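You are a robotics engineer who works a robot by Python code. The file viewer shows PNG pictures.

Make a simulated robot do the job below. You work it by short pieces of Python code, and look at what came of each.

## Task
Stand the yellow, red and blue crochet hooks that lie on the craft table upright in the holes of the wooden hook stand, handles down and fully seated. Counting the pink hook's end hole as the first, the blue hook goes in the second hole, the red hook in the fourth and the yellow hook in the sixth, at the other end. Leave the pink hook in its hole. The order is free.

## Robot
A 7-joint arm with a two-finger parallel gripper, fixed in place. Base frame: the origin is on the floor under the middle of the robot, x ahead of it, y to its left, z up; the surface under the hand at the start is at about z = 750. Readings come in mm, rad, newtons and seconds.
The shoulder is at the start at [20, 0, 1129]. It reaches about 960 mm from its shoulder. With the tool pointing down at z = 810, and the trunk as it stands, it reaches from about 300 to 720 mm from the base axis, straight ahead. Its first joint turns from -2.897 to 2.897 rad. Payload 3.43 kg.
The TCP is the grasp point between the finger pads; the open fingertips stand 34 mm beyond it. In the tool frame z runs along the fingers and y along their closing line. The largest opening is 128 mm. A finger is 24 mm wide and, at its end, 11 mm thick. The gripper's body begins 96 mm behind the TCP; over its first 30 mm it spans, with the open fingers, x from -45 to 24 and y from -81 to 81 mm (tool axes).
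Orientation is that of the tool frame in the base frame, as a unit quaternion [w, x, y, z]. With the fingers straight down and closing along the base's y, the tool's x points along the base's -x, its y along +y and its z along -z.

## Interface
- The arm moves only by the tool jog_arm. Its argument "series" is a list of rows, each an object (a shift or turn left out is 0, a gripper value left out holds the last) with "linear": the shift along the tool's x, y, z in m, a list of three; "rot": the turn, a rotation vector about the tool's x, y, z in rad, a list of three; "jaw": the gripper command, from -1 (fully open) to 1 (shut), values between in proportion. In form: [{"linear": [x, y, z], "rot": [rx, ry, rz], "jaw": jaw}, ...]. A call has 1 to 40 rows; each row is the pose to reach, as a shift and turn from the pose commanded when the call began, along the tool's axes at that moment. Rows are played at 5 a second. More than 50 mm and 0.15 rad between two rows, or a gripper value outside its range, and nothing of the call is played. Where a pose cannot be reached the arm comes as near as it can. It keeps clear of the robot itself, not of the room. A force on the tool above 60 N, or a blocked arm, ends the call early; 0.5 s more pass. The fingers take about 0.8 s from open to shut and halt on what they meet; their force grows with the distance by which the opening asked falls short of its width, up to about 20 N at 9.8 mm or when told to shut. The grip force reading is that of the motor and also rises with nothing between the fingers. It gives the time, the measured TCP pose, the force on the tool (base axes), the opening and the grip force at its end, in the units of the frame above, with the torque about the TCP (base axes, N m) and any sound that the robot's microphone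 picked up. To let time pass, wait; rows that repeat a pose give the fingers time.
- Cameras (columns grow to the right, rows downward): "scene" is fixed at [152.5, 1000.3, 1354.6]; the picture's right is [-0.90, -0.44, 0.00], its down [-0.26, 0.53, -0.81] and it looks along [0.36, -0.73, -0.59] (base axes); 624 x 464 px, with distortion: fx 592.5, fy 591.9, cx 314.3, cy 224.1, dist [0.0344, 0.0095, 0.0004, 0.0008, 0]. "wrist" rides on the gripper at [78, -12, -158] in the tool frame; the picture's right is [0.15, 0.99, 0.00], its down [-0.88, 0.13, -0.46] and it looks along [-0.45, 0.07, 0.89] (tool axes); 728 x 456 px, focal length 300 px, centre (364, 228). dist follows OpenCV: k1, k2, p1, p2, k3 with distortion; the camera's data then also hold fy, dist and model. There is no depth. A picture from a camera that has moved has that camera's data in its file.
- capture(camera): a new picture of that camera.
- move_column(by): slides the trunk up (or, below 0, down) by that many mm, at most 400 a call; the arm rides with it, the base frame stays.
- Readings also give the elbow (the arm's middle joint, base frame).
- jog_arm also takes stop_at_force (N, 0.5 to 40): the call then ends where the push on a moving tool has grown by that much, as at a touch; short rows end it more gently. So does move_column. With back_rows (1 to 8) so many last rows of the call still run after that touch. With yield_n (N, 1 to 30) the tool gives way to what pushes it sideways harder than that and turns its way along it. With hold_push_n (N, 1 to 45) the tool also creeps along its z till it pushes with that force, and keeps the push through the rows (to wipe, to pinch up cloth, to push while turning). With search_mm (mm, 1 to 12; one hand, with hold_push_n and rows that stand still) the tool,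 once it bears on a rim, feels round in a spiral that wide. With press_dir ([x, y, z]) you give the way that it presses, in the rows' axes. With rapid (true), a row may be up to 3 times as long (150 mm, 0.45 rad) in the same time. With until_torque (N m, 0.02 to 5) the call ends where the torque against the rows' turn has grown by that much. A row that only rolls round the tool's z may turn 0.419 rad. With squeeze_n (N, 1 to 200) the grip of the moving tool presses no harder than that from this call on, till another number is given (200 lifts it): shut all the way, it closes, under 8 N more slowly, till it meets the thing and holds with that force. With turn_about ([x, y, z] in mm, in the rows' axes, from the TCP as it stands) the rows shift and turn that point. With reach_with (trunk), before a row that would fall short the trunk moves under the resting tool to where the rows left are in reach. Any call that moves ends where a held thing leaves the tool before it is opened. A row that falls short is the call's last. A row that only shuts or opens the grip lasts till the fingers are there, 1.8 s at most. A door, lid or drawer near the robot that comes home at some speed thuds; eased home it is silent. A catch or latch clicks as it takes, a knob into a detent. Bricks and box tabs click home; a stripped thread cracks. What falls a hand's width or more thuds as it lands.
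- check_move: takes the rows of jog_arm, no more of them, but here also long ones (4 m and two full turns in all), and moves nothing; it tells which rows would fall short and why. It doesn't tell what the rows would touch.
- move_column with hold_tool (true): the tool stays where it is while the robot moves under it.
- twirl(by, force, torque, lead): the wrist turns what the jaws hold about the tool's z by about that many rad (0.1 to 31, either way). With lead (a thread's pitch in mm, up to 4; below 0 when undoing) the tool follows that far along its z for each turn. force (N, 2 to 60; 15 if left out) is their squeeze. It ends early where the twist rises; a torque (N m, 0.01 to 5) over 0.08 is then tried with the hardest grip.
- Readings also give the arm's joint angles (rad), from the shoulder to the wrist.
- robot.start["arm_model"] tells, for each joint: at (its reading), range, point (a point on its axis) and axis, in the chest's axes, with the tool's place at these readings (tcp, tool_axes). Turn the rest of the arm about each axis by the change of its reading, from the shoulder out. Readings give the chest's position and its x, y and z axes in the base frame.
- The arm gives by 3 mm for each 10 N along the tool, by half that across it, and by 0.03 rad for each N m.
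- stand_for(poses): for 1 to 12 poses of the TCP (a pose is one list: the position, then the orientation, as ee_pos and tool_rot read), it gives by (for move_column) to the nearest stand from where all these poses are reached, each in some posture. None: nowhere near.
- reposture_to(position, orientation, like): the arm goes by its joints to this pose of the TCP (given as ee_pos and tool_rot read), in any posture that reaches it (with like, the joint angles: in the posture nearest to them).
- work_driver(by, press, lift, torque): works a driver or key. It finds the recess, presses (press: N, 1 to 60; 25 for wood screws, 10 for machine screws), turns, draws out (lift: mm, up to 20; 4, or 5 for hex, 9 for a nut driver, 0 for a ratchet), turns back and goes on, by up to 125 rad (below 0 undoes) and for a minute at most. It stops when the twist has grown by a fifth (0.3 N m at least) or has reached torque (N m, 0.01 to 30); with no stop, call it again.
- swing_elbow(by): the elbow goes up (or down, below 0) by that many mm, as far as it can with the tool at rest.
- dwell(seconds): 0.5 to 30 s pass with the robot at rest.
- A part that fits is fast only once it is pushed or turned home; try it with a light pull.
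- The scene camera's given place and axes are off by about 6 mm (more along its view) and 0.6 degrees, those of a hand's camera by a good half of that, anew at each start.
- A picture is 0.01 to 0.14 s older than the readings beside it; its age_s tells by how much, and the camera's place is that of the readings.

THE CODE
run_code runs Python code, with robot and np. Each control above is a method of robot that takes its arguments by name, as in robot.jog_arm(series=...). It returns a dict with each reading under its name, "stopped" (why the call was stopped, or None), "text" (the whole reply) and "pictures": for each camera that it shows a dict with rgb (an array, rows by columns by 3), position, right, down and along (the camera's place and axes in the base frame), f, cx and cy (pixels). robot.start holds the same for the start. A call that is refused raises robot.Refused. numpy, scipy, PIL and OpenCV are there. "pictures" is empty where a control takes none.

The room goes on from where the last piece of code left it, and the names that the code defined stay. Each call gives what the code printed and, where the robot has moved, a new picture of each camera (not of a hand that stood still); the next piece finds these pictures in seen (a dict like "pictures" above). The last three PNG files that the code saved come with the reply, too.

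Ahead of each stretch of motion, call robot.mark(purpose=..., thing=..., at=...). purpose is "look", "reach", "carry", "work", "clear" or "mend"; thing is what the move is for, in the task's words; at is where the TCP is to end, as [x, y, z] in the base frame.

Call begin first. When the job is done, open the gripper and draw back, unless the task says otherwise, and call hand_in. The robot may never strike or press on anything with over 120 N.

Request:
begin()

```text
The code runs in /workdir/runs/start0.
clock: 0.0
ee_pos: [426.9, 259.5, 1032.0]
tool_rot: [0.0, 0.0, 1.0, 0.0]
ft_force: [1.3, 0.4, -0.2]
torque: [0.03, -0.03, -0.01]
gripper_width: 128.0
grip_force: 0.0
joint angles: [-0.67, 0.4, -0.131, 1.763, 0.061, 0.983, 0.517]
elbow: [156.5, 105.3, 1447.9]
trunk travel left (down, up): [-193.0, 132.0]
chest position: [-0.1, -0.4, 1129.3]
chest axes: [[1.0, 0.0, 0.0], [0.0, 1.0, 0.0], [0.0, 0.0, 1.0]]
at 0 s; pictures: scene, wrist
```

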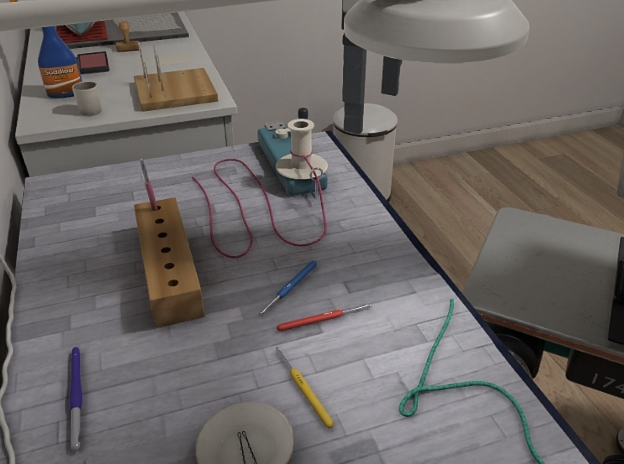

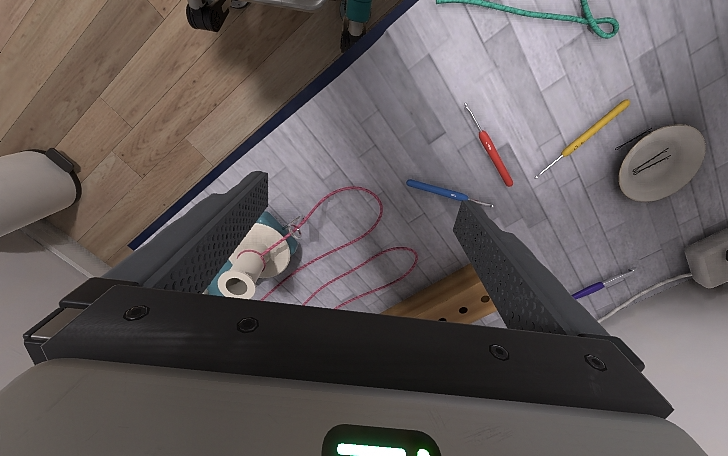

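```python
import cv2, json
from PIL import Image
s=robot.start
print({k:(v if k not in('pictures',) else None) for k,v in s.items()})
for n,p in s['pictures'].items():
    print(n,{k:v for k,v in p.items() if k!='rgb'})
def save(img,name,box=None,z=1):
    if box is not None:
        x0,y0,x1,y1=box; img=img[y0:y1,x0:x1]
    img=cv2.resize(np.ascontiguousarray(img),None,fx=z,fy=z,interpolation=cv2.INTER_CUBIC)
    Image.fromarray(img).save(name)
S0=s['pictures']['scene'];W0=s['pictures']['wrist']
save(S0['rgb'],'s.png',(100,130,420,464),3)
save(W0['rgb'],'w.png',(364,60,728,340),3)
```

```text
{'stopped': None, 'text': 'clock: 0.0\nee_pos: [426.9, 259.5, 1032.0]\ntool_rot: [0.0, 0.0, 1.0, 0.0]\nft_force: [1.3, 0.4, -0.2]\ntorque: [0.03, -0.03, -0.01]\ngripper_width: 128.0\ngrip_force: 0.0\njoint angles: [-0.67, 0.4, -0.131, 1.763, 0.061, 0.983, 0.517]\nelbow: [156.5, 105.3, 1447.9]\ntrunk travel left (down, up): [-193.0, 132.0]\nchest position: [-0.1, -0.4, 1129.3]\nchest axes: [[1.0, 0.0, 0.0], [0.0, 1.0, 0.0], [0.0, 0.0, 1.0]]', 'clock': 0.0, 'ee_pos': [426.9, 259.5, 1032.0], 'tool_rot': [0.0, 0.0, 1.0, 0.0], 'ft_force': [1.3, 0.4, -0.2], 'torque': [0.03, -0.03, -0.01], 'gripper_width': 128.0, 'grip_force': 0.0, 'joint angles': [-0.67, 0.4, -0.131, 1.763, 0.061, 0.983, 0.517], 'elbow': [156.5, 105.3, 1447.9], 'trunk travel left (down, up)': [-193.0, 132.0], 'chest position': [-0.1, -0.4, 1129.3], 'chest axes': [[1.0, 0.0, 0.0], [0.0, 1.0, 0.0], [0.0, 0.0, 1.0]], 'pictures': None, 'arm_model': {'at': [-0.67073, 0.39898, -0.13038, 1.76313, 0.06074, 0.98332, 0.51662], 'range': [[-2.86234, 2.86234], [-1.46608, 2.05949], [-2.56563, 2.56563], [0.03491, 2.56563], [-2.86234, 2.86234], [-2.00713, 2.00713], [-3.00197, 3.00197]], 'point': [[20.0, 0.0, -150.0], [20.0, 0.0, 0.0],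 [52.9, 26.1, 99.5], [158.2, 103.7, 317.9], [255.5, 161.5, 285.7], [427.7, 259.4, 153.8], [427.7, 259.4, 83.8]], 'axis': [[0.0, 0.0, -1.0], [-0.6216, 0.7833, 0.0], [0.3042, 0.2414, 0.9215], [-0.5225, 0.8512, -0.0505], [0.7237, 0.4113, -0.5542], [-0.4941, 0.8694, 0.0], [0.0, 0.0, -1.0]], 'slides': [False, False, False, False, False, False, False], 'tcp': [427.7, 259.4, -97.2], 'tool_axes': [[-1.0, -0.0001, 0.0], [-0.0001, 1.0, 0.0], [0.0, 0.0, -1.0]]}}
scene {'position': array([ 152.5, 1000.3, 1354.6]), 'right': array([-0.8973, -0.4415,  0.    ]), 'down': array([-0.2592,  0.5269, -0.8094]), 'along': array([ 0.3573, -0.7263, -0.5872]), 'f': 592.5, 'cx': 314.3, 'cy': 224.1, 'fy': 591.9, 'dist': array([0.0344, 0.0095, 0.0004, 0.0008, 0.    ]), 'model': 'radial', 'age_s': 0.03}
wrist {'position': array([ 349.9,  246.9, 1190.1]), 'right': array([-0.148,  0.989, -0.   ]), 'down': array([0.8801, 0.1317, 0.4561]), 'along': array([ 0.4511,  0.0675, -0.8899]), 'f': 299.8, 'cx': 364.0, 'cy': 228.0, 'age_s': 0.015}
at 0 s; pictures: s.png, w.png
```

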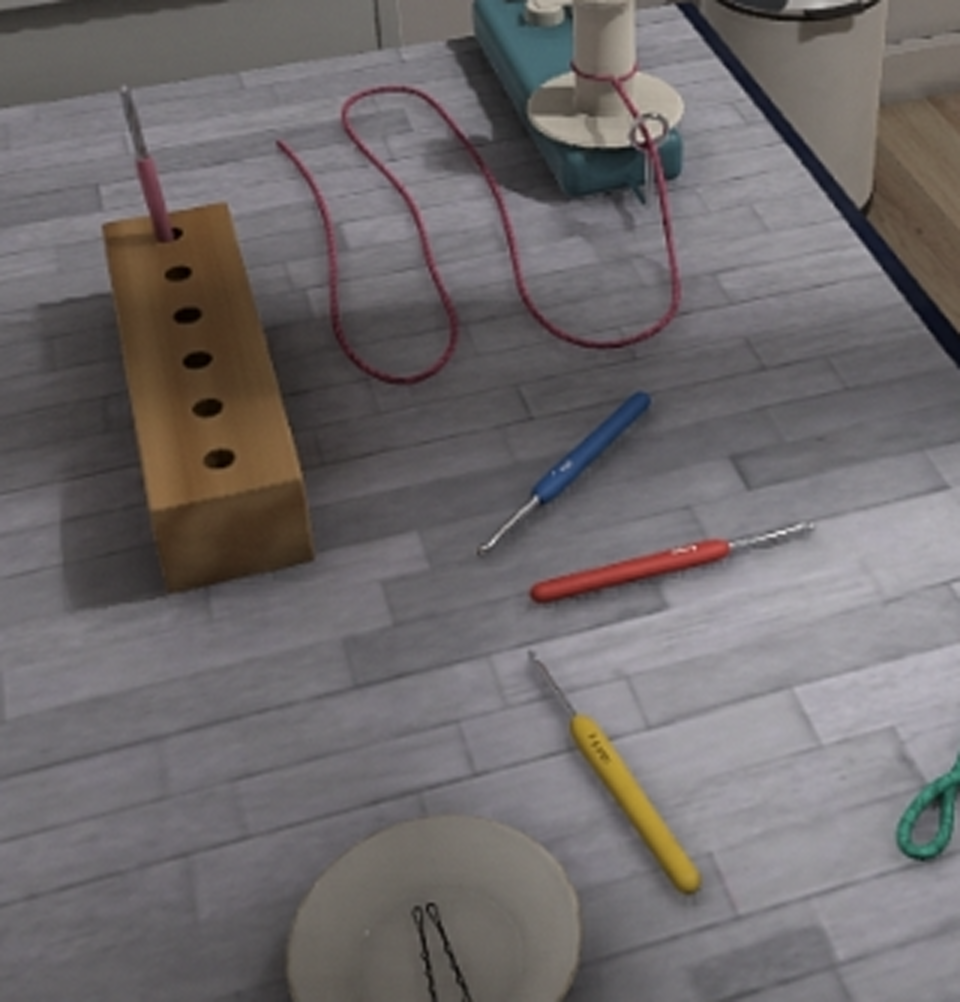

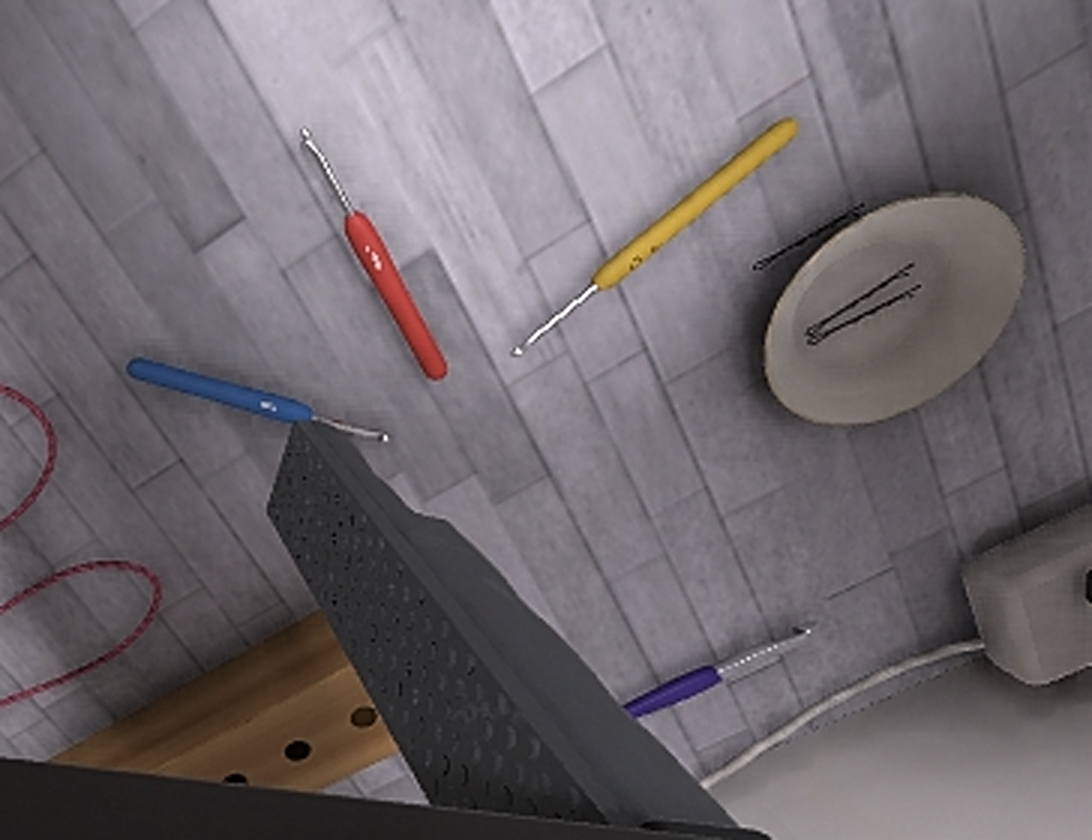

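```python
from scipy.spatial.transform import Rotation as Rot, Slerp
np.set_printoptions(precision=3,suppress=True,linewidth=150)
def camR(p):
    R=np.array([p['right'],p['down'],p['along']]).T
    U,_,Vt=np.linalg.svd(R); return U@Vt
def Kd(p):
    return np.array([[p['f'],0,p['cx']],[0,p.get('fy',p['f']),p['cy']],[0,0,1.]]),np.array(p.get('dist',np.zeros(5)),float)
def ray(p,uv):
    K,d=Kd(p)
    x=cv2.undistortPoints(np.array([[uv]],float),K,d)[0,0]
    v=camR(p)@np.array([x[0],x[1],1]); return np.array(p['position'],float),v/np.linalg.norm(v)
def proj(p,X):
    K,d=Kd(p); X=np.atleast_2d(X).astype(float)
    Xc=(X-p['position'])@camR(p)
    return cv2.projectPoints(Xc,np.zeros(3),np.zeros(3),K,d)[0][:,0].squeeze()
def onz(p,uv,z):
    o,v=ray(p,uv); return o+v*(z-o[2])/v[2]
def tri(obs):
    A=np.zeros((3,3));b=np.zeros(3)
    for p,uv in obs:
        o,v=ray(p,uv);M=np.eye(3)-np.outer(v,v);A+=M;b+=M@o
    X=np.linalg.solve(A,b)
    return X,[np.round(proj(p,X)-uv,1) for p,uv in obs]
def unz(uv,box,z): return np.array([box[0]+(uv[0]+.5)/z-.5,box[1]+(uv[1]+.5)/z-.5])
sb=(100,130);wb=(364,60)
F={'blue_end':((647,397),(130,367)),'blue_neck':((538,497),(311,416)),'blue_tip':((481,552),(387,438)),
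'red_end':((532,595),(440,378)),'red_neck':((729,547),(353,214)),'red_tip':((813,526),(304,130)),
'yel_end':((693,890),(795,123)),'yel_neck':((577,717),(597,286)),'yel_tip':((531,653),(515,353)),
'h6':((219,458),(364,717)),'h5':((207,407),(297,750)),'h4':((197,359),(235,781))}
for k,(a,b) in F.items():
    a=unz(a,sb,3);b=unz(b,wb,3)
    print(k,*tri([(S0,a),(W0,b)]),onz(S0,a,756),onz(W0,b,756))
for uv in [(170,590),(314,560)]: print(onz(S0,unz(uv,sb,3),750))
for z in (795,800,805,810):
    print(z,[onz(S0,unz(uv,sb,3),z)[:2] for uv in [(153,510),(303,478),(229,204),(104,224)]])
for uv in [(219,458),(207,407),(197,359),(187,315),(178,273),(169,234)]: print(onz(S0,unz(uv,sb,3),800))
```

```text
blue_end [482.962 334.262 741.494] [array([-2.6, -1.2]), array([-0., -3.])] [470.211 350.839 756.   ] [483.232 332.437 756.   ]
blue_neck [494.449 433.483 745.942] [array([-2.3, -1.2]), array([ 0.1, -2.5])] [484.424 443.61  756.   ] [495.209 430.441 756.   ]
blue_tip [501.191 478.169 744.345] [array([-2.4, -1.3]), array([ 0.1, -2.4])] [490.213 488.875 756.   ] [501.203 473.437 756.   ]
red_end [464.572 493.313 745.337] [array([-2.5, -1.2]), array([ 0.1, -2.5])] [454.895 502.648 756.   ] [465.704 488.727 756.   ]
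red_neck [393.603 423.051 744.428] [array([-1.9, -0.6]), array([ 0.1, -2.1])] [386.067 433.905 756.   ] [395.262 419.265 756.   ]
red_tip [362.165 389.673 742.5  ] [array([-1.3, -0.3]), array([ 0.1, -1.6])] [355.582 402.9   756.   ] [363.677 385.868 756.   ]
yel_end [326.362 607.247 747.96 ] [array([-1.5, -0.4]), array([ 0.3, -1.5])] [322.236 612.212 756.   ] [328.523 601.285 756.   ]
yel_neck [408.646 550.931 748.218] [array([-1.8, -0.7]), array([ 0.2, -1.8])] [402.716 556.715 756.   ] [410.06  546.482 756.   ]
yel_tip [446.434 525.861 746.217] [array([-2.3, -1. ]), array([ 0.1, -2.3])] [438.063 533.756 756.   ] [447.663 520.935 756.   ]
h6 [644.042 501.327 779.56 ] [array([-8. , -7.3]), array([ 0.1, -9.5])] [642.74  489.184 756.   ] [682.143 523.04  756.   ]
h5 [674.029 471.188 778.941] [array([-7.5, -7.3]), array([ 0.2, -9.3])] [672.963 459.489 756.   ] [713.964 490.046 756.   ]
h4 [702.478 441.638 779.523] [array([-6.9, -7.2]), array([ 0.3, -9.1])] [702.84  429.195 756.   ] [745.06  458.308 756.   ]
[611.217 569.026 750.   ]
[562.252 523.335 750.   ]
795 [array([615.838, 564.407]), array([567.194, 516.683]), array([739.459, 343.434]), array([789.612, 390.876])]
800 [array([611.698, 568.302]), array([563.488, 521.004]), array([734.214, 349.303]), array([783.92 , 396.321])]
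805 [array([607.558, 572.196]), array([559.783, 525.325]), array([728.97 , 355.172]), array([778.227, 401.766])]
810 [array([603.419, 576.091]), array([556.078, 529.646]), array([723.725, 361.041]), array([772.534, 407.211])]
[606.705 526.753 800.   ]
[634.707 499.241 800.   ]
[662.387 471.174 800.   ]
[689.906 443.836 800.   ]
[717.669 415.857 800.   ]
[745.435 388.337 800.   ]
at 0 s; pictures: none, as the robot has not moved
```

```python
save(S0['rgb'],'s.png',(0,0,624,200),2.5)
save(W0['rgb'],'w.png',None,2)
save(S0['rgb'],'s2.png',None,2)
for a,b in [((207,407),(364,717)),((197,359),(297,750)),((187,315),(235,781))]:
    print(*tri([(S0,unz(a,sb,3)),(W0,unz(b,wb,3))]))
print(proj(S0,[[426.9,259.5+64,998],[426.9,259.5-64,998],[426.9,259.5,1128]]))
for uv in [(693,280),(708,288),(727,283),(600,320),(130,248),(418,0)]: print(uv,onz(W0,uv,750))
for uv in [(27,178),(0,440),(330,132),(590,463)]: print(uv,onz(S0,uv,750))
```

```text
[643.808 494.282 797.492] [array([-2.7, -2.4]), array([-0.1, -3.2])]
[672.66  464.973 796.824] [array([-2.6, -2.5]), array([-0. , -3.3])]
[700.946 436.677 796.402] [array([-2.5, -2.5]), array([ 0. , -3.3])]
[[353.338 120.948]
 [386.956  86.73 ]
 [376.928   9.108]]
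(693, 280) [589.458 885.04  750.   ]
(708, 288) [601.971 923.97  750.   ]
(727, 283) [586.46  950.597 750.   ]
(600, 320) [704.75  767.099 750.   ]
(130, 248) [ 670.097 -109.3    750.   ]
(418, 0) [262.757 298.666 750.   ]
(27, 178) [1085.168  361.123  750.   ]
(0, 440) [657.586 789.517 750.   ]
(330, 132) [642.481 -74.162 750.   ]
(590, 463) [ 48.197 521.995 750.   ]
at 0 s; pictures: s.png, w.png, s2.png
```

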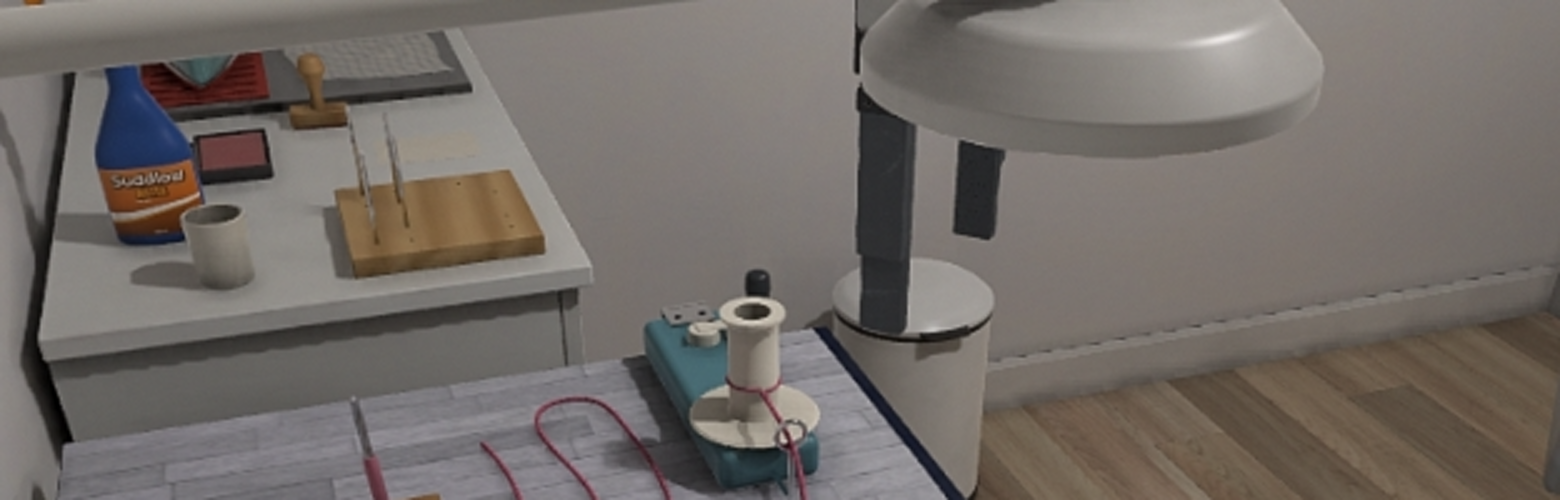

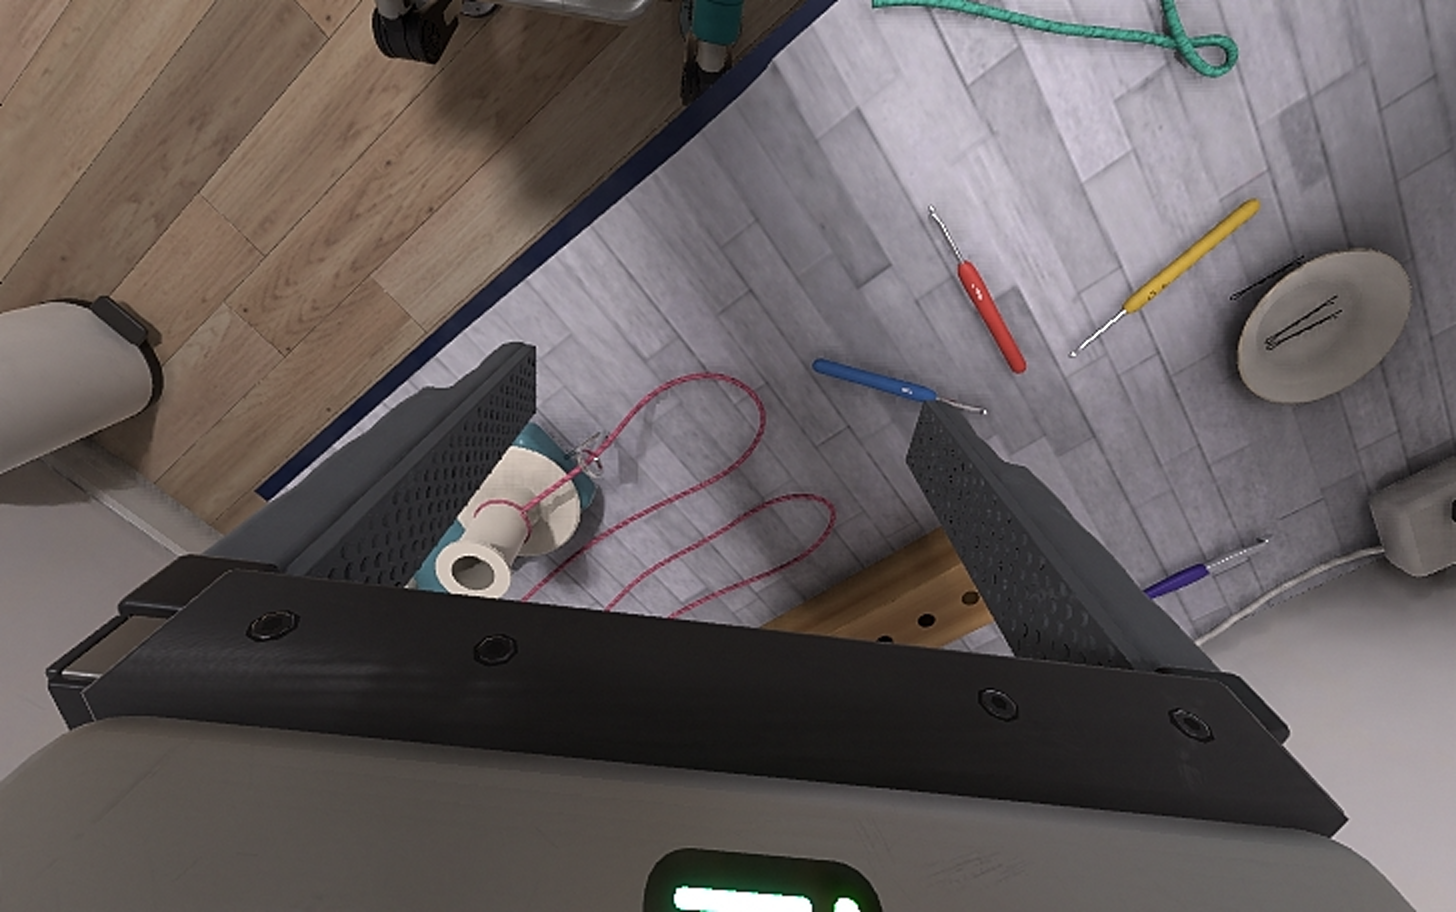

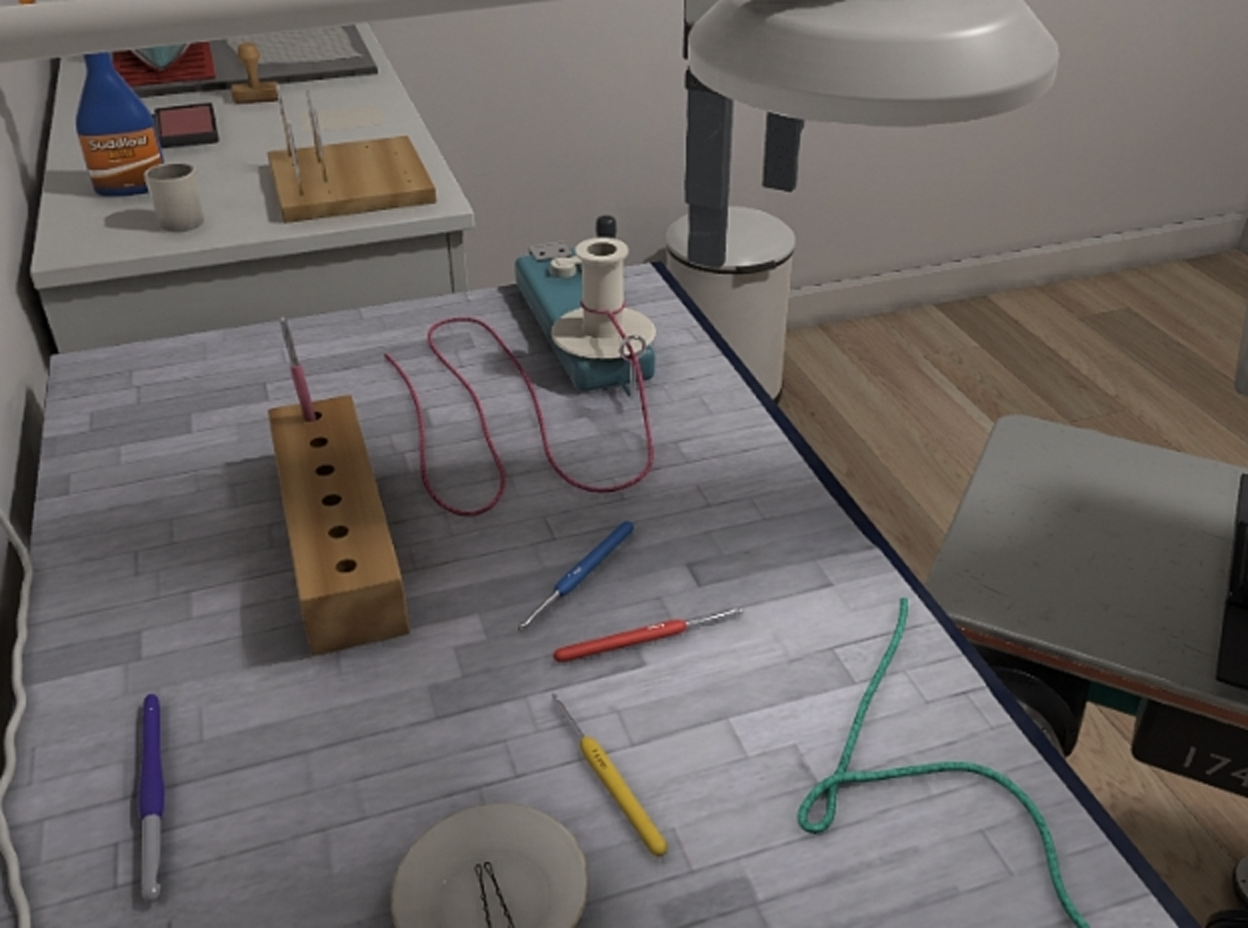

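```python
# lamp bar direction if level
o,v1=ray(S0,(0,30.7));o,v2=ray(S0,(270,0.5));n=np.cross(v1,v2);dv=np.cross(n,[0,0,1]);print('bar dir',dv/np.linalg.norm(dv))
Z=np.array([0,0,1.])
def q2R(q): return Rot.from_quat([q[1],q[2],q[3],q[0]]).as_matrix()
def R2q(R):
    q=Rot.from_matrix(R).as_quat(); return [q[3],q[0],q[1],q[2]]
def unit(v): v=np.array(v,float); return v/np.linalg.norm(v)
def pickR(a,th):
    a=unit([a[0],a[1],0]);th=np.radians(th)
    t=-Z*np.cos(th)-a*np.sin(th); x=-a*np.cos(th)+Z*np.sin(th)
    return np.array([x,np.cross(t,x),t]).T
def placeR(az,th):
    az=np.radians(az);th=np.radians(th);h=np.array([np.cos(az),np.sin(az),0])
    t=h*np.cos(th)-Z*np.sin(th); x=-Z*np.cos(th)-h*np.sin(th)
    return np.array([x,np.cross(t,x),t]).T
last=robot.start
def cur(): return np.array(last['ee_pos'],float),q2R(last['tool_rot'])
def row(p,R,p0,R0,w=None):
    r={'linear':(R0.T@(np.array(p)-p0)/1000).tolist(),'rot':Rot.from_matrix(R0.T@R).as_rotvec().tolist()}
    if w is not None: r['jaw']=float(np.clip(1-w/64,-1,1))
    return r
H={'blue':(np.array([483,334,756.]),unit([.125,.99,0])),'red':(np.array([465,491,756.]),unit([-.705,-.71,0])),'yel':(np.array([327,604,756.]),unit([.83,-.56,0]))}
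hole={'blue':np.array([724,410,800.]),'red':np.array([668,466,800.]),'yel':np.array([612,522,800.])}
poses=[]
for k,th in (('blue',21),('yel',24),('red',24)):
    e,a=H[k];R=pickR(a,th);p=e+72*a-30*R[:,2]
    R2=placeR(44,th);p2=hole[k]+Z*35-30*R2[:,2]
    ps=[list(p)+R2q(R),list(p+Z*60)+R2q(R),list(p2)+R2q(R2),list(p2+Z*60)+R2q(R2)]
    ps=[[float(x) for x in q] for q in ps]
    poses+=ps
    print(k,robot.stand_for(poses=ps)['text'])
    print(robot.check_move(series=[row(p+Z*60,R,*cur()),row(p,R,*cur())])['text'])
print(robot.stand_for(poses=poses))
```

```text
bar dir [ 0.649  0.761 -0.   ]
blue by: None
every row is in reach
yel by: None
every row is in reach
red by: 0.0
every row is in reach
{'stopped': None, 'text': 'by: None', 'by': None, 'pictures': {}}
at 0 s; pictures: scene, wrist
```

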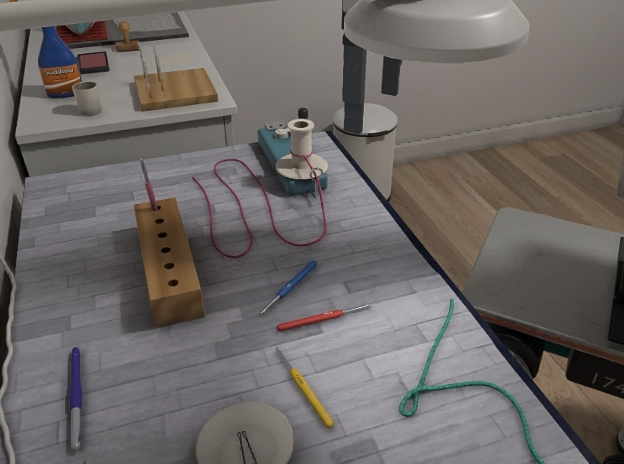

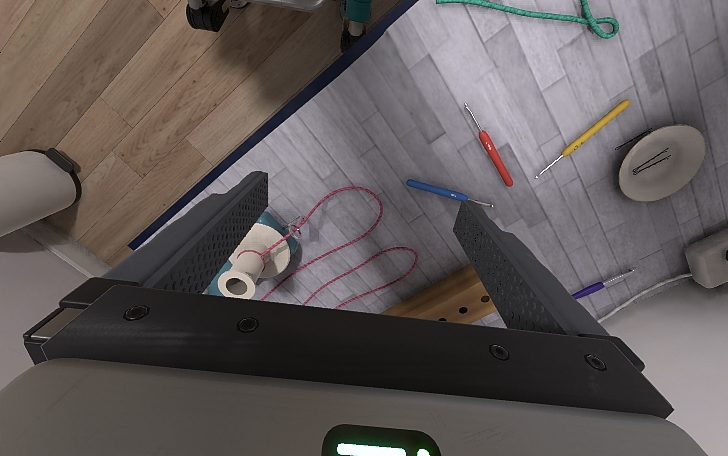

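```python
AM=robot.start['arm_model'];q_at=np.array(AM['at']);RNG=np.array(AM['range'])
PT=np.array(AM['point']);AX=np.array([unit(a) for a in AM['axis']])
def fk(q,cz=1129.3):
    R=np.eye(3);t=np.array([0,0,cz]);P=[];A=[]
    for i in range(7):
        P.append(R@PT[i]+t);A.append(R@AX[i])
        Ri=Rot.from_rotvec(AX[i]*(q[i]-q_at[i])).as_matrix()
        t=t+R@(PT[i]-Ri@PT[i]);R=R@Ri
    return R@np.array(AM['tcp'])+t,R@np.array(AM['tool_axes']).T,np.array(P),np.array(A)
def ik(q,p,R,cz=1129.3,n=60):
    q=np.array(q,float)
    for _ in range(n):
        p0,R0,P,A=fk(q,cz)
        e=np.r_[(p-p0)/300,Rot.from_matrix(R@R0.T).as_rotvec()]
        if np.linalg.norm(e)<1e-4:break
        J=np.vstack([np.cross(A,p0-P).T/300,A.T])
        dq=J.T@np.linalg.solve(J@J.T+1e-3*np.eye(6),e)
        bad=((q+dq>RNG[:,1])|(q+dq<RNG[:,0]))
        if bad.any():
            J[:,bad]=0;dq=J.T@np.linalg.solve(J@J.T+1e-3*np.eye(6),e)
        q=np.clip(q+dq,RNG[:,0],RNG[:,1])
    return q,np.linalg.norm(e)*300
def lin(p0,R0,p1,R1,n):
    sl=Slerp([0,1],Rot.from_matrix([R0,R1]))
    return [(p0+(p1-p0)*s,sl(s).as_matrix()) for s in np.linspace(0,1,n+1)[1:]]
def sim(q,path,cz=1129.3,v=False):
    worst=0;lamp=1e9
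    for p,R in path:
        q,e=ik(q,p,R,cz);worst=max(worst,e);P=fk(q,cz)[2]
        pts=np.vstack([np.linspace(P[3],P[5],12),np.linspace(P[5],p,8)])
        lamp=min(lamp,np.linalg.norm(pts-[281,511,1195],axis=1).min()-75)
        if v: print(q.round(2),round(e,1),P[3].round())
    print('q',q.round(2),'err',round(worst,1),'elbow',P[3].round(),'wrist',P[5].round(),'lamp',round(lamp))
    return q
for cz in (1129,1030):
  for k,th in (('blue',20),('yel',22),('red',22)):
    e,a=H[k];R=pickR(a,th);p=e+72*a-30*R[:,2]
    R2=placeR(44,th);p2=hole[k]+Z*35-30*R2[:,2]
    print(cz,k)
    q=sim(q_at,lin(*cur(),p+Z*60,R,15)+lin(p+Z*60,R,p,R,3),cz)
    q=sim(q,lin(p,R,p+Z*60,R,3)+lin(p+Z*60,R,p2+Z*70,R2,25)+lin(p2+Z*70,R2,p2,R2,3),cz)
    print([robot.stand_for(poses=[[float(x) for x in list(pp)+R2q(RR)]])['by'] for pp,RR in((p,R),(p+Z*60,R),(p2,R2))])
```

```text
1129 blue
q [-0.78  1.47  0.09  0.51 -0.3   1.45 -0.56] err 0.0 elbow [ 275.  256. 1128.] wrist [ 504.  501. 1020.] lamp 110
q [ 0.07  1.43  0.78  1.37 -0.45 -0.47 -0.57] err 0.0 elbow [ 381.    1. 1153.] wrist [534. 227. 931.] lamp 110
[None, None, -100.0]
1129 yel
q [-0.85  1.37 -0.02  0.74  0.44  1.13  1.22] err 0.0 elbow [ 259.  269. 1165.] wrist [ 474.  505. 1017.] lamp 84
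q [-0.98  1.21 -0.39  1.53 -0.11 -0.77  0.44] err 0.0 elbow [ 226.  282. 1225.] wrist [425. 341. 940.] lamp 53
[None, None, 0.0]
1129 red
q [-0.97  0.92 -0.15  1.8   1.05  0.09  2.22] err 0.0 elbow [ 199.  251. 1318.] wrist [ 340.  365. 1017.] lamp 107
q [-1.2   1.56 -1.04  1.48 -0.17 -0.92  1.18] err 0.0 elbow [ 178.  325. 1115.] wrist [481. 285. 940.] lamp 70
[0.0, 0.0, 0.0]
1030 blue
q [-0.78  1.27  0.09  0.64 -0.29  1.52 -0.58] err 0.0 elbow [ 271.  250. 1102.] wrist [ 504.  501. 1020.] lamp 119
q [ 0.13  1.25  0.87  1.49 -0.22 -0.39 -0.73] err 0.0 elbow [ 369.  -19. 1122.] wrist [534. 227. 931.] lamp 119
[None, None, -100.0]
1030 yel
q [-0.85  1.18 -0.03  0.83  0.44  1.22  1.26] err 0.0 elbow [ 249.  260. 1133.] wrist [ 474.  505. 1017.] lamp 93
q [-0.95  0.97 -0.35  1.64 -0.2  -0.65  0.42] err 0.0 elbow [ 213.  250. 1206.] wrist [425. 341. 940.] lamp 59
[None, None, 0.0]
1030 red
q [-1.12  0.72 -0.34  1.85  0.71  0.28  2.6 ] err 0.0 elbow [ 146.  231. 1278.] wrist [ 340.  365. 1017.] lamp 115
q [-1.27  1.42 -1.18  1.59 -0.35 -0.94  1.35] err 0.0 elbow [ 157.  333. 1070.] wrist [481. 285. 940.] lamp 83
[0.0, 0.0, 0.0]
at 0 s; pictures: scene, wrist
```

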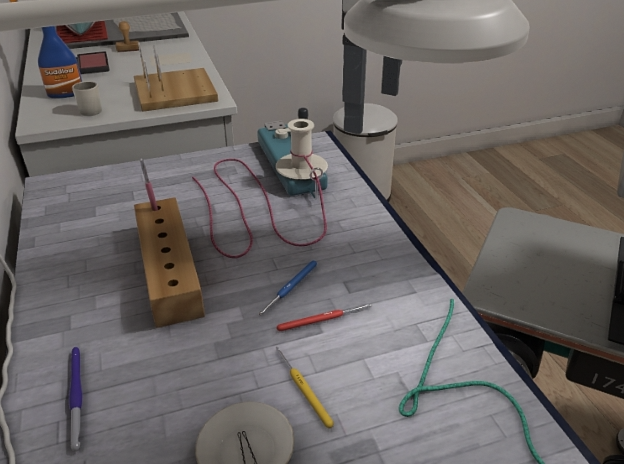

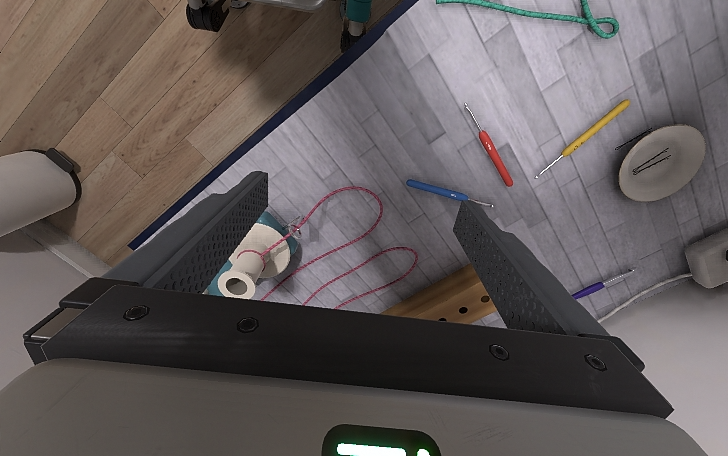

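```python
from scipy.special import comb
def bez(P,s):
    P=np.array(P,float);n=len(P)-1
    return sum(comb(n,i)*s**i*(1-s)**(n-i)*P[i] for i in range(n+1))
def timed(fn,vmax=40,wmax=0.14,ramp=3,nmin=2):
    # fn(s)->(p,R); even pace with soft ends
    ss=np.linspace(0,1,401);ps=[fn(s) for s in ss]
    c=np.r_[0,np.cumsum([max(np.linalg.norm(b[0]-a[0])/vmax,Rot.from_matrix(a[1].T@b[1]).magnitude()/wmax,1e-9) for a,b in zip(ps,ps[1:])])]
    n=nmin
    while True:
        v=np.minimum(1,np.minimum(np.arange(1,n+1),np.arange(n,0,-1))/ramp)
        if v.sum()>=c[-1]:break
        n+=1
    return [fn(float(s)) for s in np.interp(np.cumsum(v)/v.sum()*c[-1],c,ss)]
def curve(P,R0,R1,s0=0,s1=1):
    rv=Rot.from_matrix(R0.T@R1).as_rotvec()
    def fn(s):
        u=np.clip((s-s0)/(s1-s0),0,1)
        if (s0,s1)!=(0,1): u=u*u*(3-2*u)
        return bez(P,s),R0@Rot.from_rotvec(rv*u).as_matrix()
    return fn
def rows(path,w=None):
    p0,R0=cur()
    ws=w if isinstance(w,(list,np.ndarray)) else [w]*len(path)
    return [row(p,R,p0,R0,x) for (p,R),x in zip(path,ws)]
def go(path,w=None,**kw):
    global last
    last=robot.jog_arm(series=rows(path,w),**kw);print(last['text']);return last
p0,R0=cur()
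Rtc=R0.T@camR(W0);ptc=R0.T@(W0['position']-p0);print(ptc)
def wcam(p,R):
    C=R@Rtc;return dict(position=p+R@ptc,right=C[:,0],down=C[:,1],along=C[:,2],f=299.8,cx=364.,cy=228.)
VIEWS=[]
def snap(tag,n=4):
    d={'tag':tag,'p':cur()[0],'R':cur()[1],'w':last['gripper_width']}
    for c in('scene','wrist'):
        L=[robot.capture(camera=c)['pictures'][c] for _ in range(n)]
        P=dict(L[-1]);P['rgb']=np.mean([x['rgb'] for x in L],0).round().astype(np.uint8);d[c]=P
    VIEWS.append(d);return d
V0=snap('start')
e,a=H['blue'];Rb=pickR(a,20);pb=e+72*a-30*Rb[:,2]
pre=pb+Z*85-a*12
print(pre,proj(wcam(pre,Rb),[hole['blue'],hole['red'],hole['yel'],[752,382,800],e,e+145*a]))
print(robot.capture(camera='wrist')['text'])
```

```text
[  77.   -12.6 -158.1]
[491.801 403.707 869.191] [[ 63.096 218.991]
 [143.344 288.243]
 [217.247 352.02 ]
 [ 20.331 182.086]
 [369.469 135.71 ]
 [348.818 284.813]]
taken
at 0 s; pictures: none, as the robot has not moved
```

```python
robot.mark(purpose='reach',thing='blue crochet hook',at=pb.round().tolist())
last=robot.move_column(by=-90);print(last['text'])
V1=snap('low')
p0,R0=cur()
path=timed(curve([p0,(p0+pre)/2+Z*15,pre],R0,Rb))
print(len(path),robot.check_move(series=rows(path))['text'])
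go(path,list(np.linspace(128,44,len(path)+1)[1:]))
V2=snap('preblue')
save(V2['wrist']['rgb'],'w.png',None,2)
```

```text
clock: 1.8
ee_pos: [427.8, 259.2, 942.5]
tool_rot: [0.0, 0.0, 1.0, 0.0]
ft_force: [-0.3, 0.1, 0.5]
torque: [0.0, -0.01, -0.04]
gripper_width: 128.0
grip_force: 0.1
joint angles: [-0.674, 0.4, -0.133, 1.763, 0.063, 0.983, 0.517]
elbow: [157.9, 103.3, 1354.7]
trunk travel left (down, up): [-103.0, 222.0]
chest position: [-0.8, 0.4, 1040.4]
chest axes: [[1.0, 0.0, 0.0], [0.0, 1.0, 0.0], [0.0, 0.0, 1.0]]
13 every row is in reach
clock: 4.9
ee_pos: [492.2, 404.0, 869.2]
tool_rot: [-0.13, -0.651, 0.739, -0.114]
ft_force: [0.1, -0.5, -0.1]
torque: [0.0, 0.01, 0.01]
gripper_width: 43.4
grip_force: 0.1
joint angles: [-0.754, 1.127, 0.106, 0.71, -0.297, 1.593, -0.593]
elbow: [265.6, 237.1, 1164.6]
joints allow a turn about the tool's z of: [3.84, -2.443]
trunk travel left (down, up): [-103.0, 222.0]
chest position: [-0.8, 0.4, 1040.3]
chest axes: [[1.0, 0.0, 0.0001], [0.0, 1.0, 0.0], [-0.0001, 0.0, 1.0]]
at 5 s; pictures: scene, wrist, w.png
```

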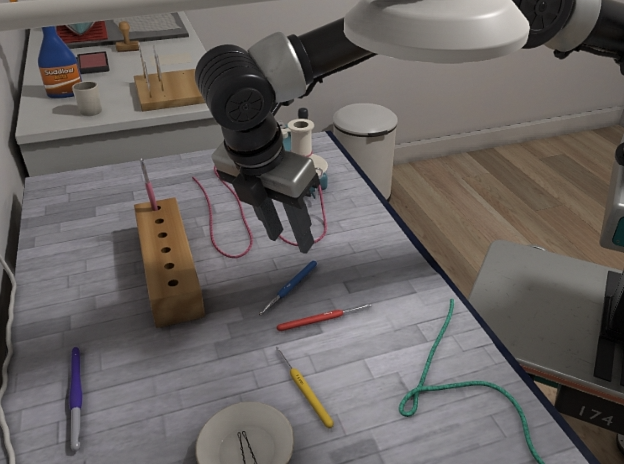

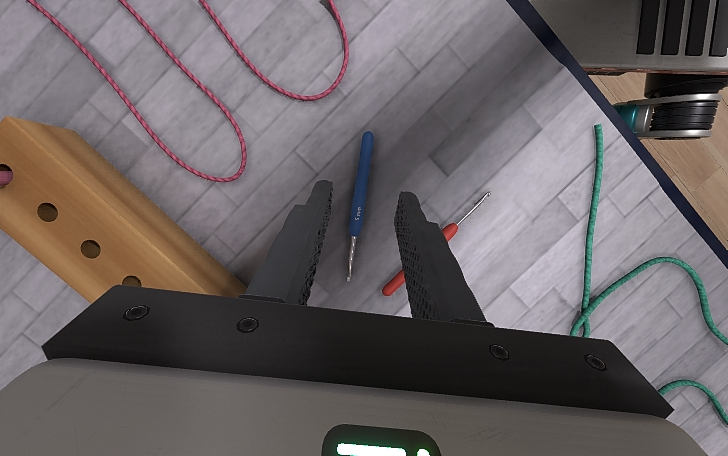

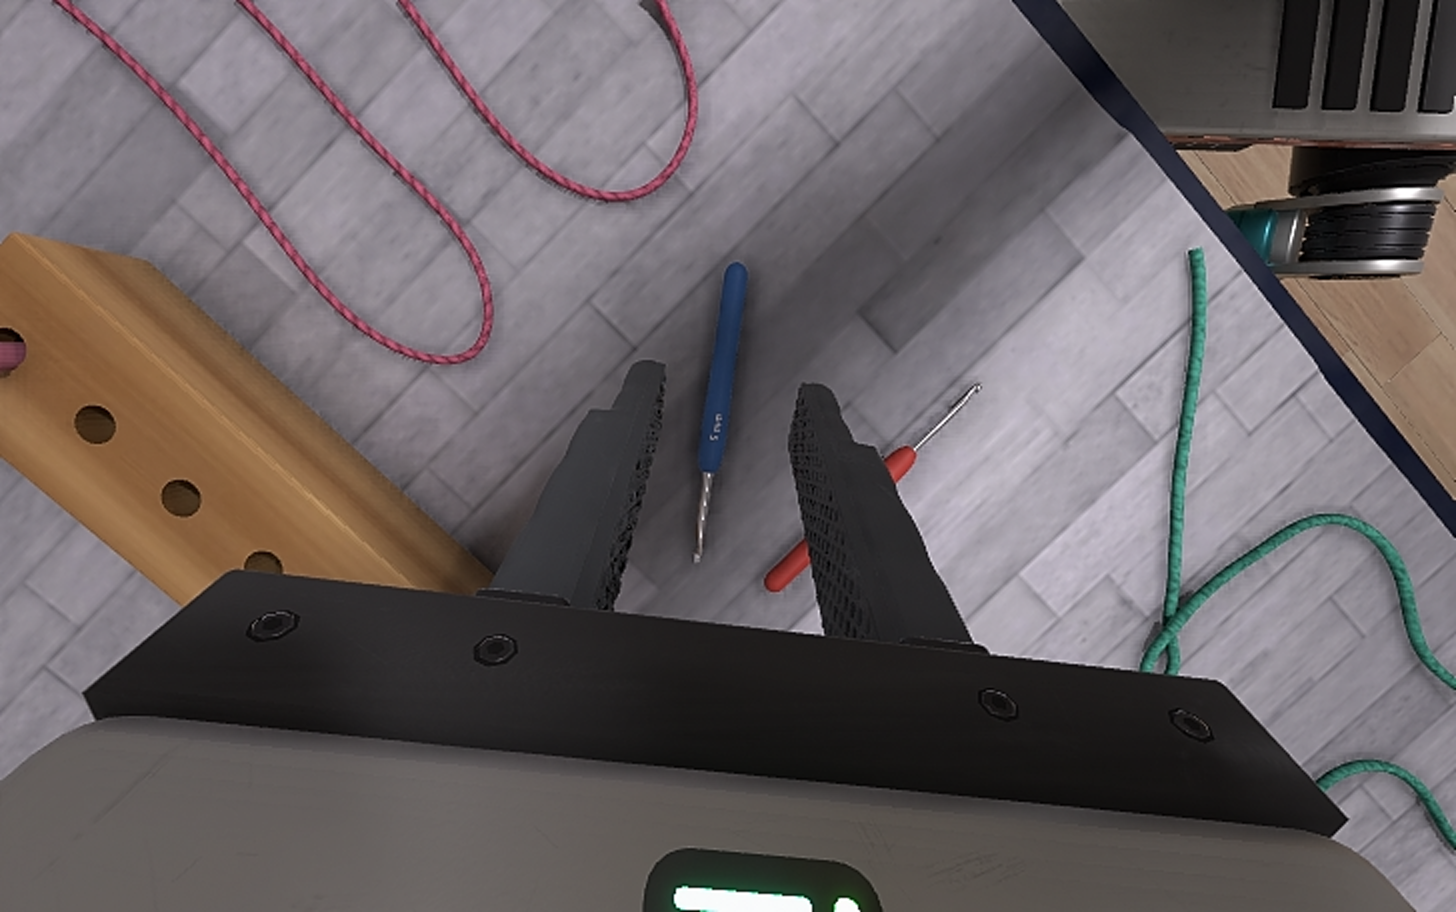

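```python
X0,Y0,X1,Y1=150,50,900,800
def ortho(P,z,box=(X0,Y0,X1,Y1),res=1.,img=None):
    xs=np.arange(box[0],box[2],res);ys=np.arange(box[1],box[3],res)
    gx,gy=np.meshgrid(xs,ys);X=np.c_[gx.ravel(),gy.ravel(),np.full(gx.size,z)]
    uv=fproj(P,X).reshape(gx.shape+(2,)).astype(np.float32)
    return cv2.remap(P['rgb'] if img is None else img,uv[...,0],uv[...,1],cv2.INTER_CUBIC)
def fproj(P,X):
    Xc=(np.atleast_2d(X)-P['position'])@camR(P);x=Xc[:,0]/Xc[:,2];y=Xc[:,1]/Xc[:,2]
    if 'dist' in P:
        k1,k2,p1,p2,k3=P['dist'];r=x*x+y*y;f=1+k1*r+k2*r*r
        x,y=x*f+2*p1*x*y+p2*(r+2*x*x),y*f+p1*(r+2*y*y)+2*p2*x*y
    return np.c_[P['f']*x+P['cx'],P.get('fy',P['f'])*y+P['cy']]
cams=[V0['wrist'],V1['wrist'],V2['wrist'],V0['scene']]
O=[ortho(c,745) for c in cams]
save(np.vstack([np.hstack(O[:2]),np.hstack(O[2:])]),'o.png')
save(V1['wrist']['rgb'],'w1.png',None,2)
def gam(i,g=.55): return (255*(i/255.)**g).astype(np.uint8)
A=np.vstack([np.hstack([gam(V0['wrist']['rgb'][160:240,220:300]),gam(V0['wrist']['rgb'][180:260,430:510])]),np.hstack([gam(V2['wrist']['rgb'][165:245,285:365]),gam(V2['wrist']['rgb'][175:255,370:450])])])
save(A,'f.png',None,7)
for V in VIEWS: print(V['R'].T@(V['wrist']['position']-V['p']),Rot.from_matrix((V['R']@Rtc).T@camR(V['wrist'])).as_rotvec())
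```

```text
[  77.   -12.6 -158.1] [0. 0. 0.]
[  77.5  -11.9 -158.8] [-0.001 -0.     0.001]
[  78.55   -11.905 -157.682] [ 0.001 -0.001  0.001]
at 5 s; pictures: o.png, w1.png, f.png
```

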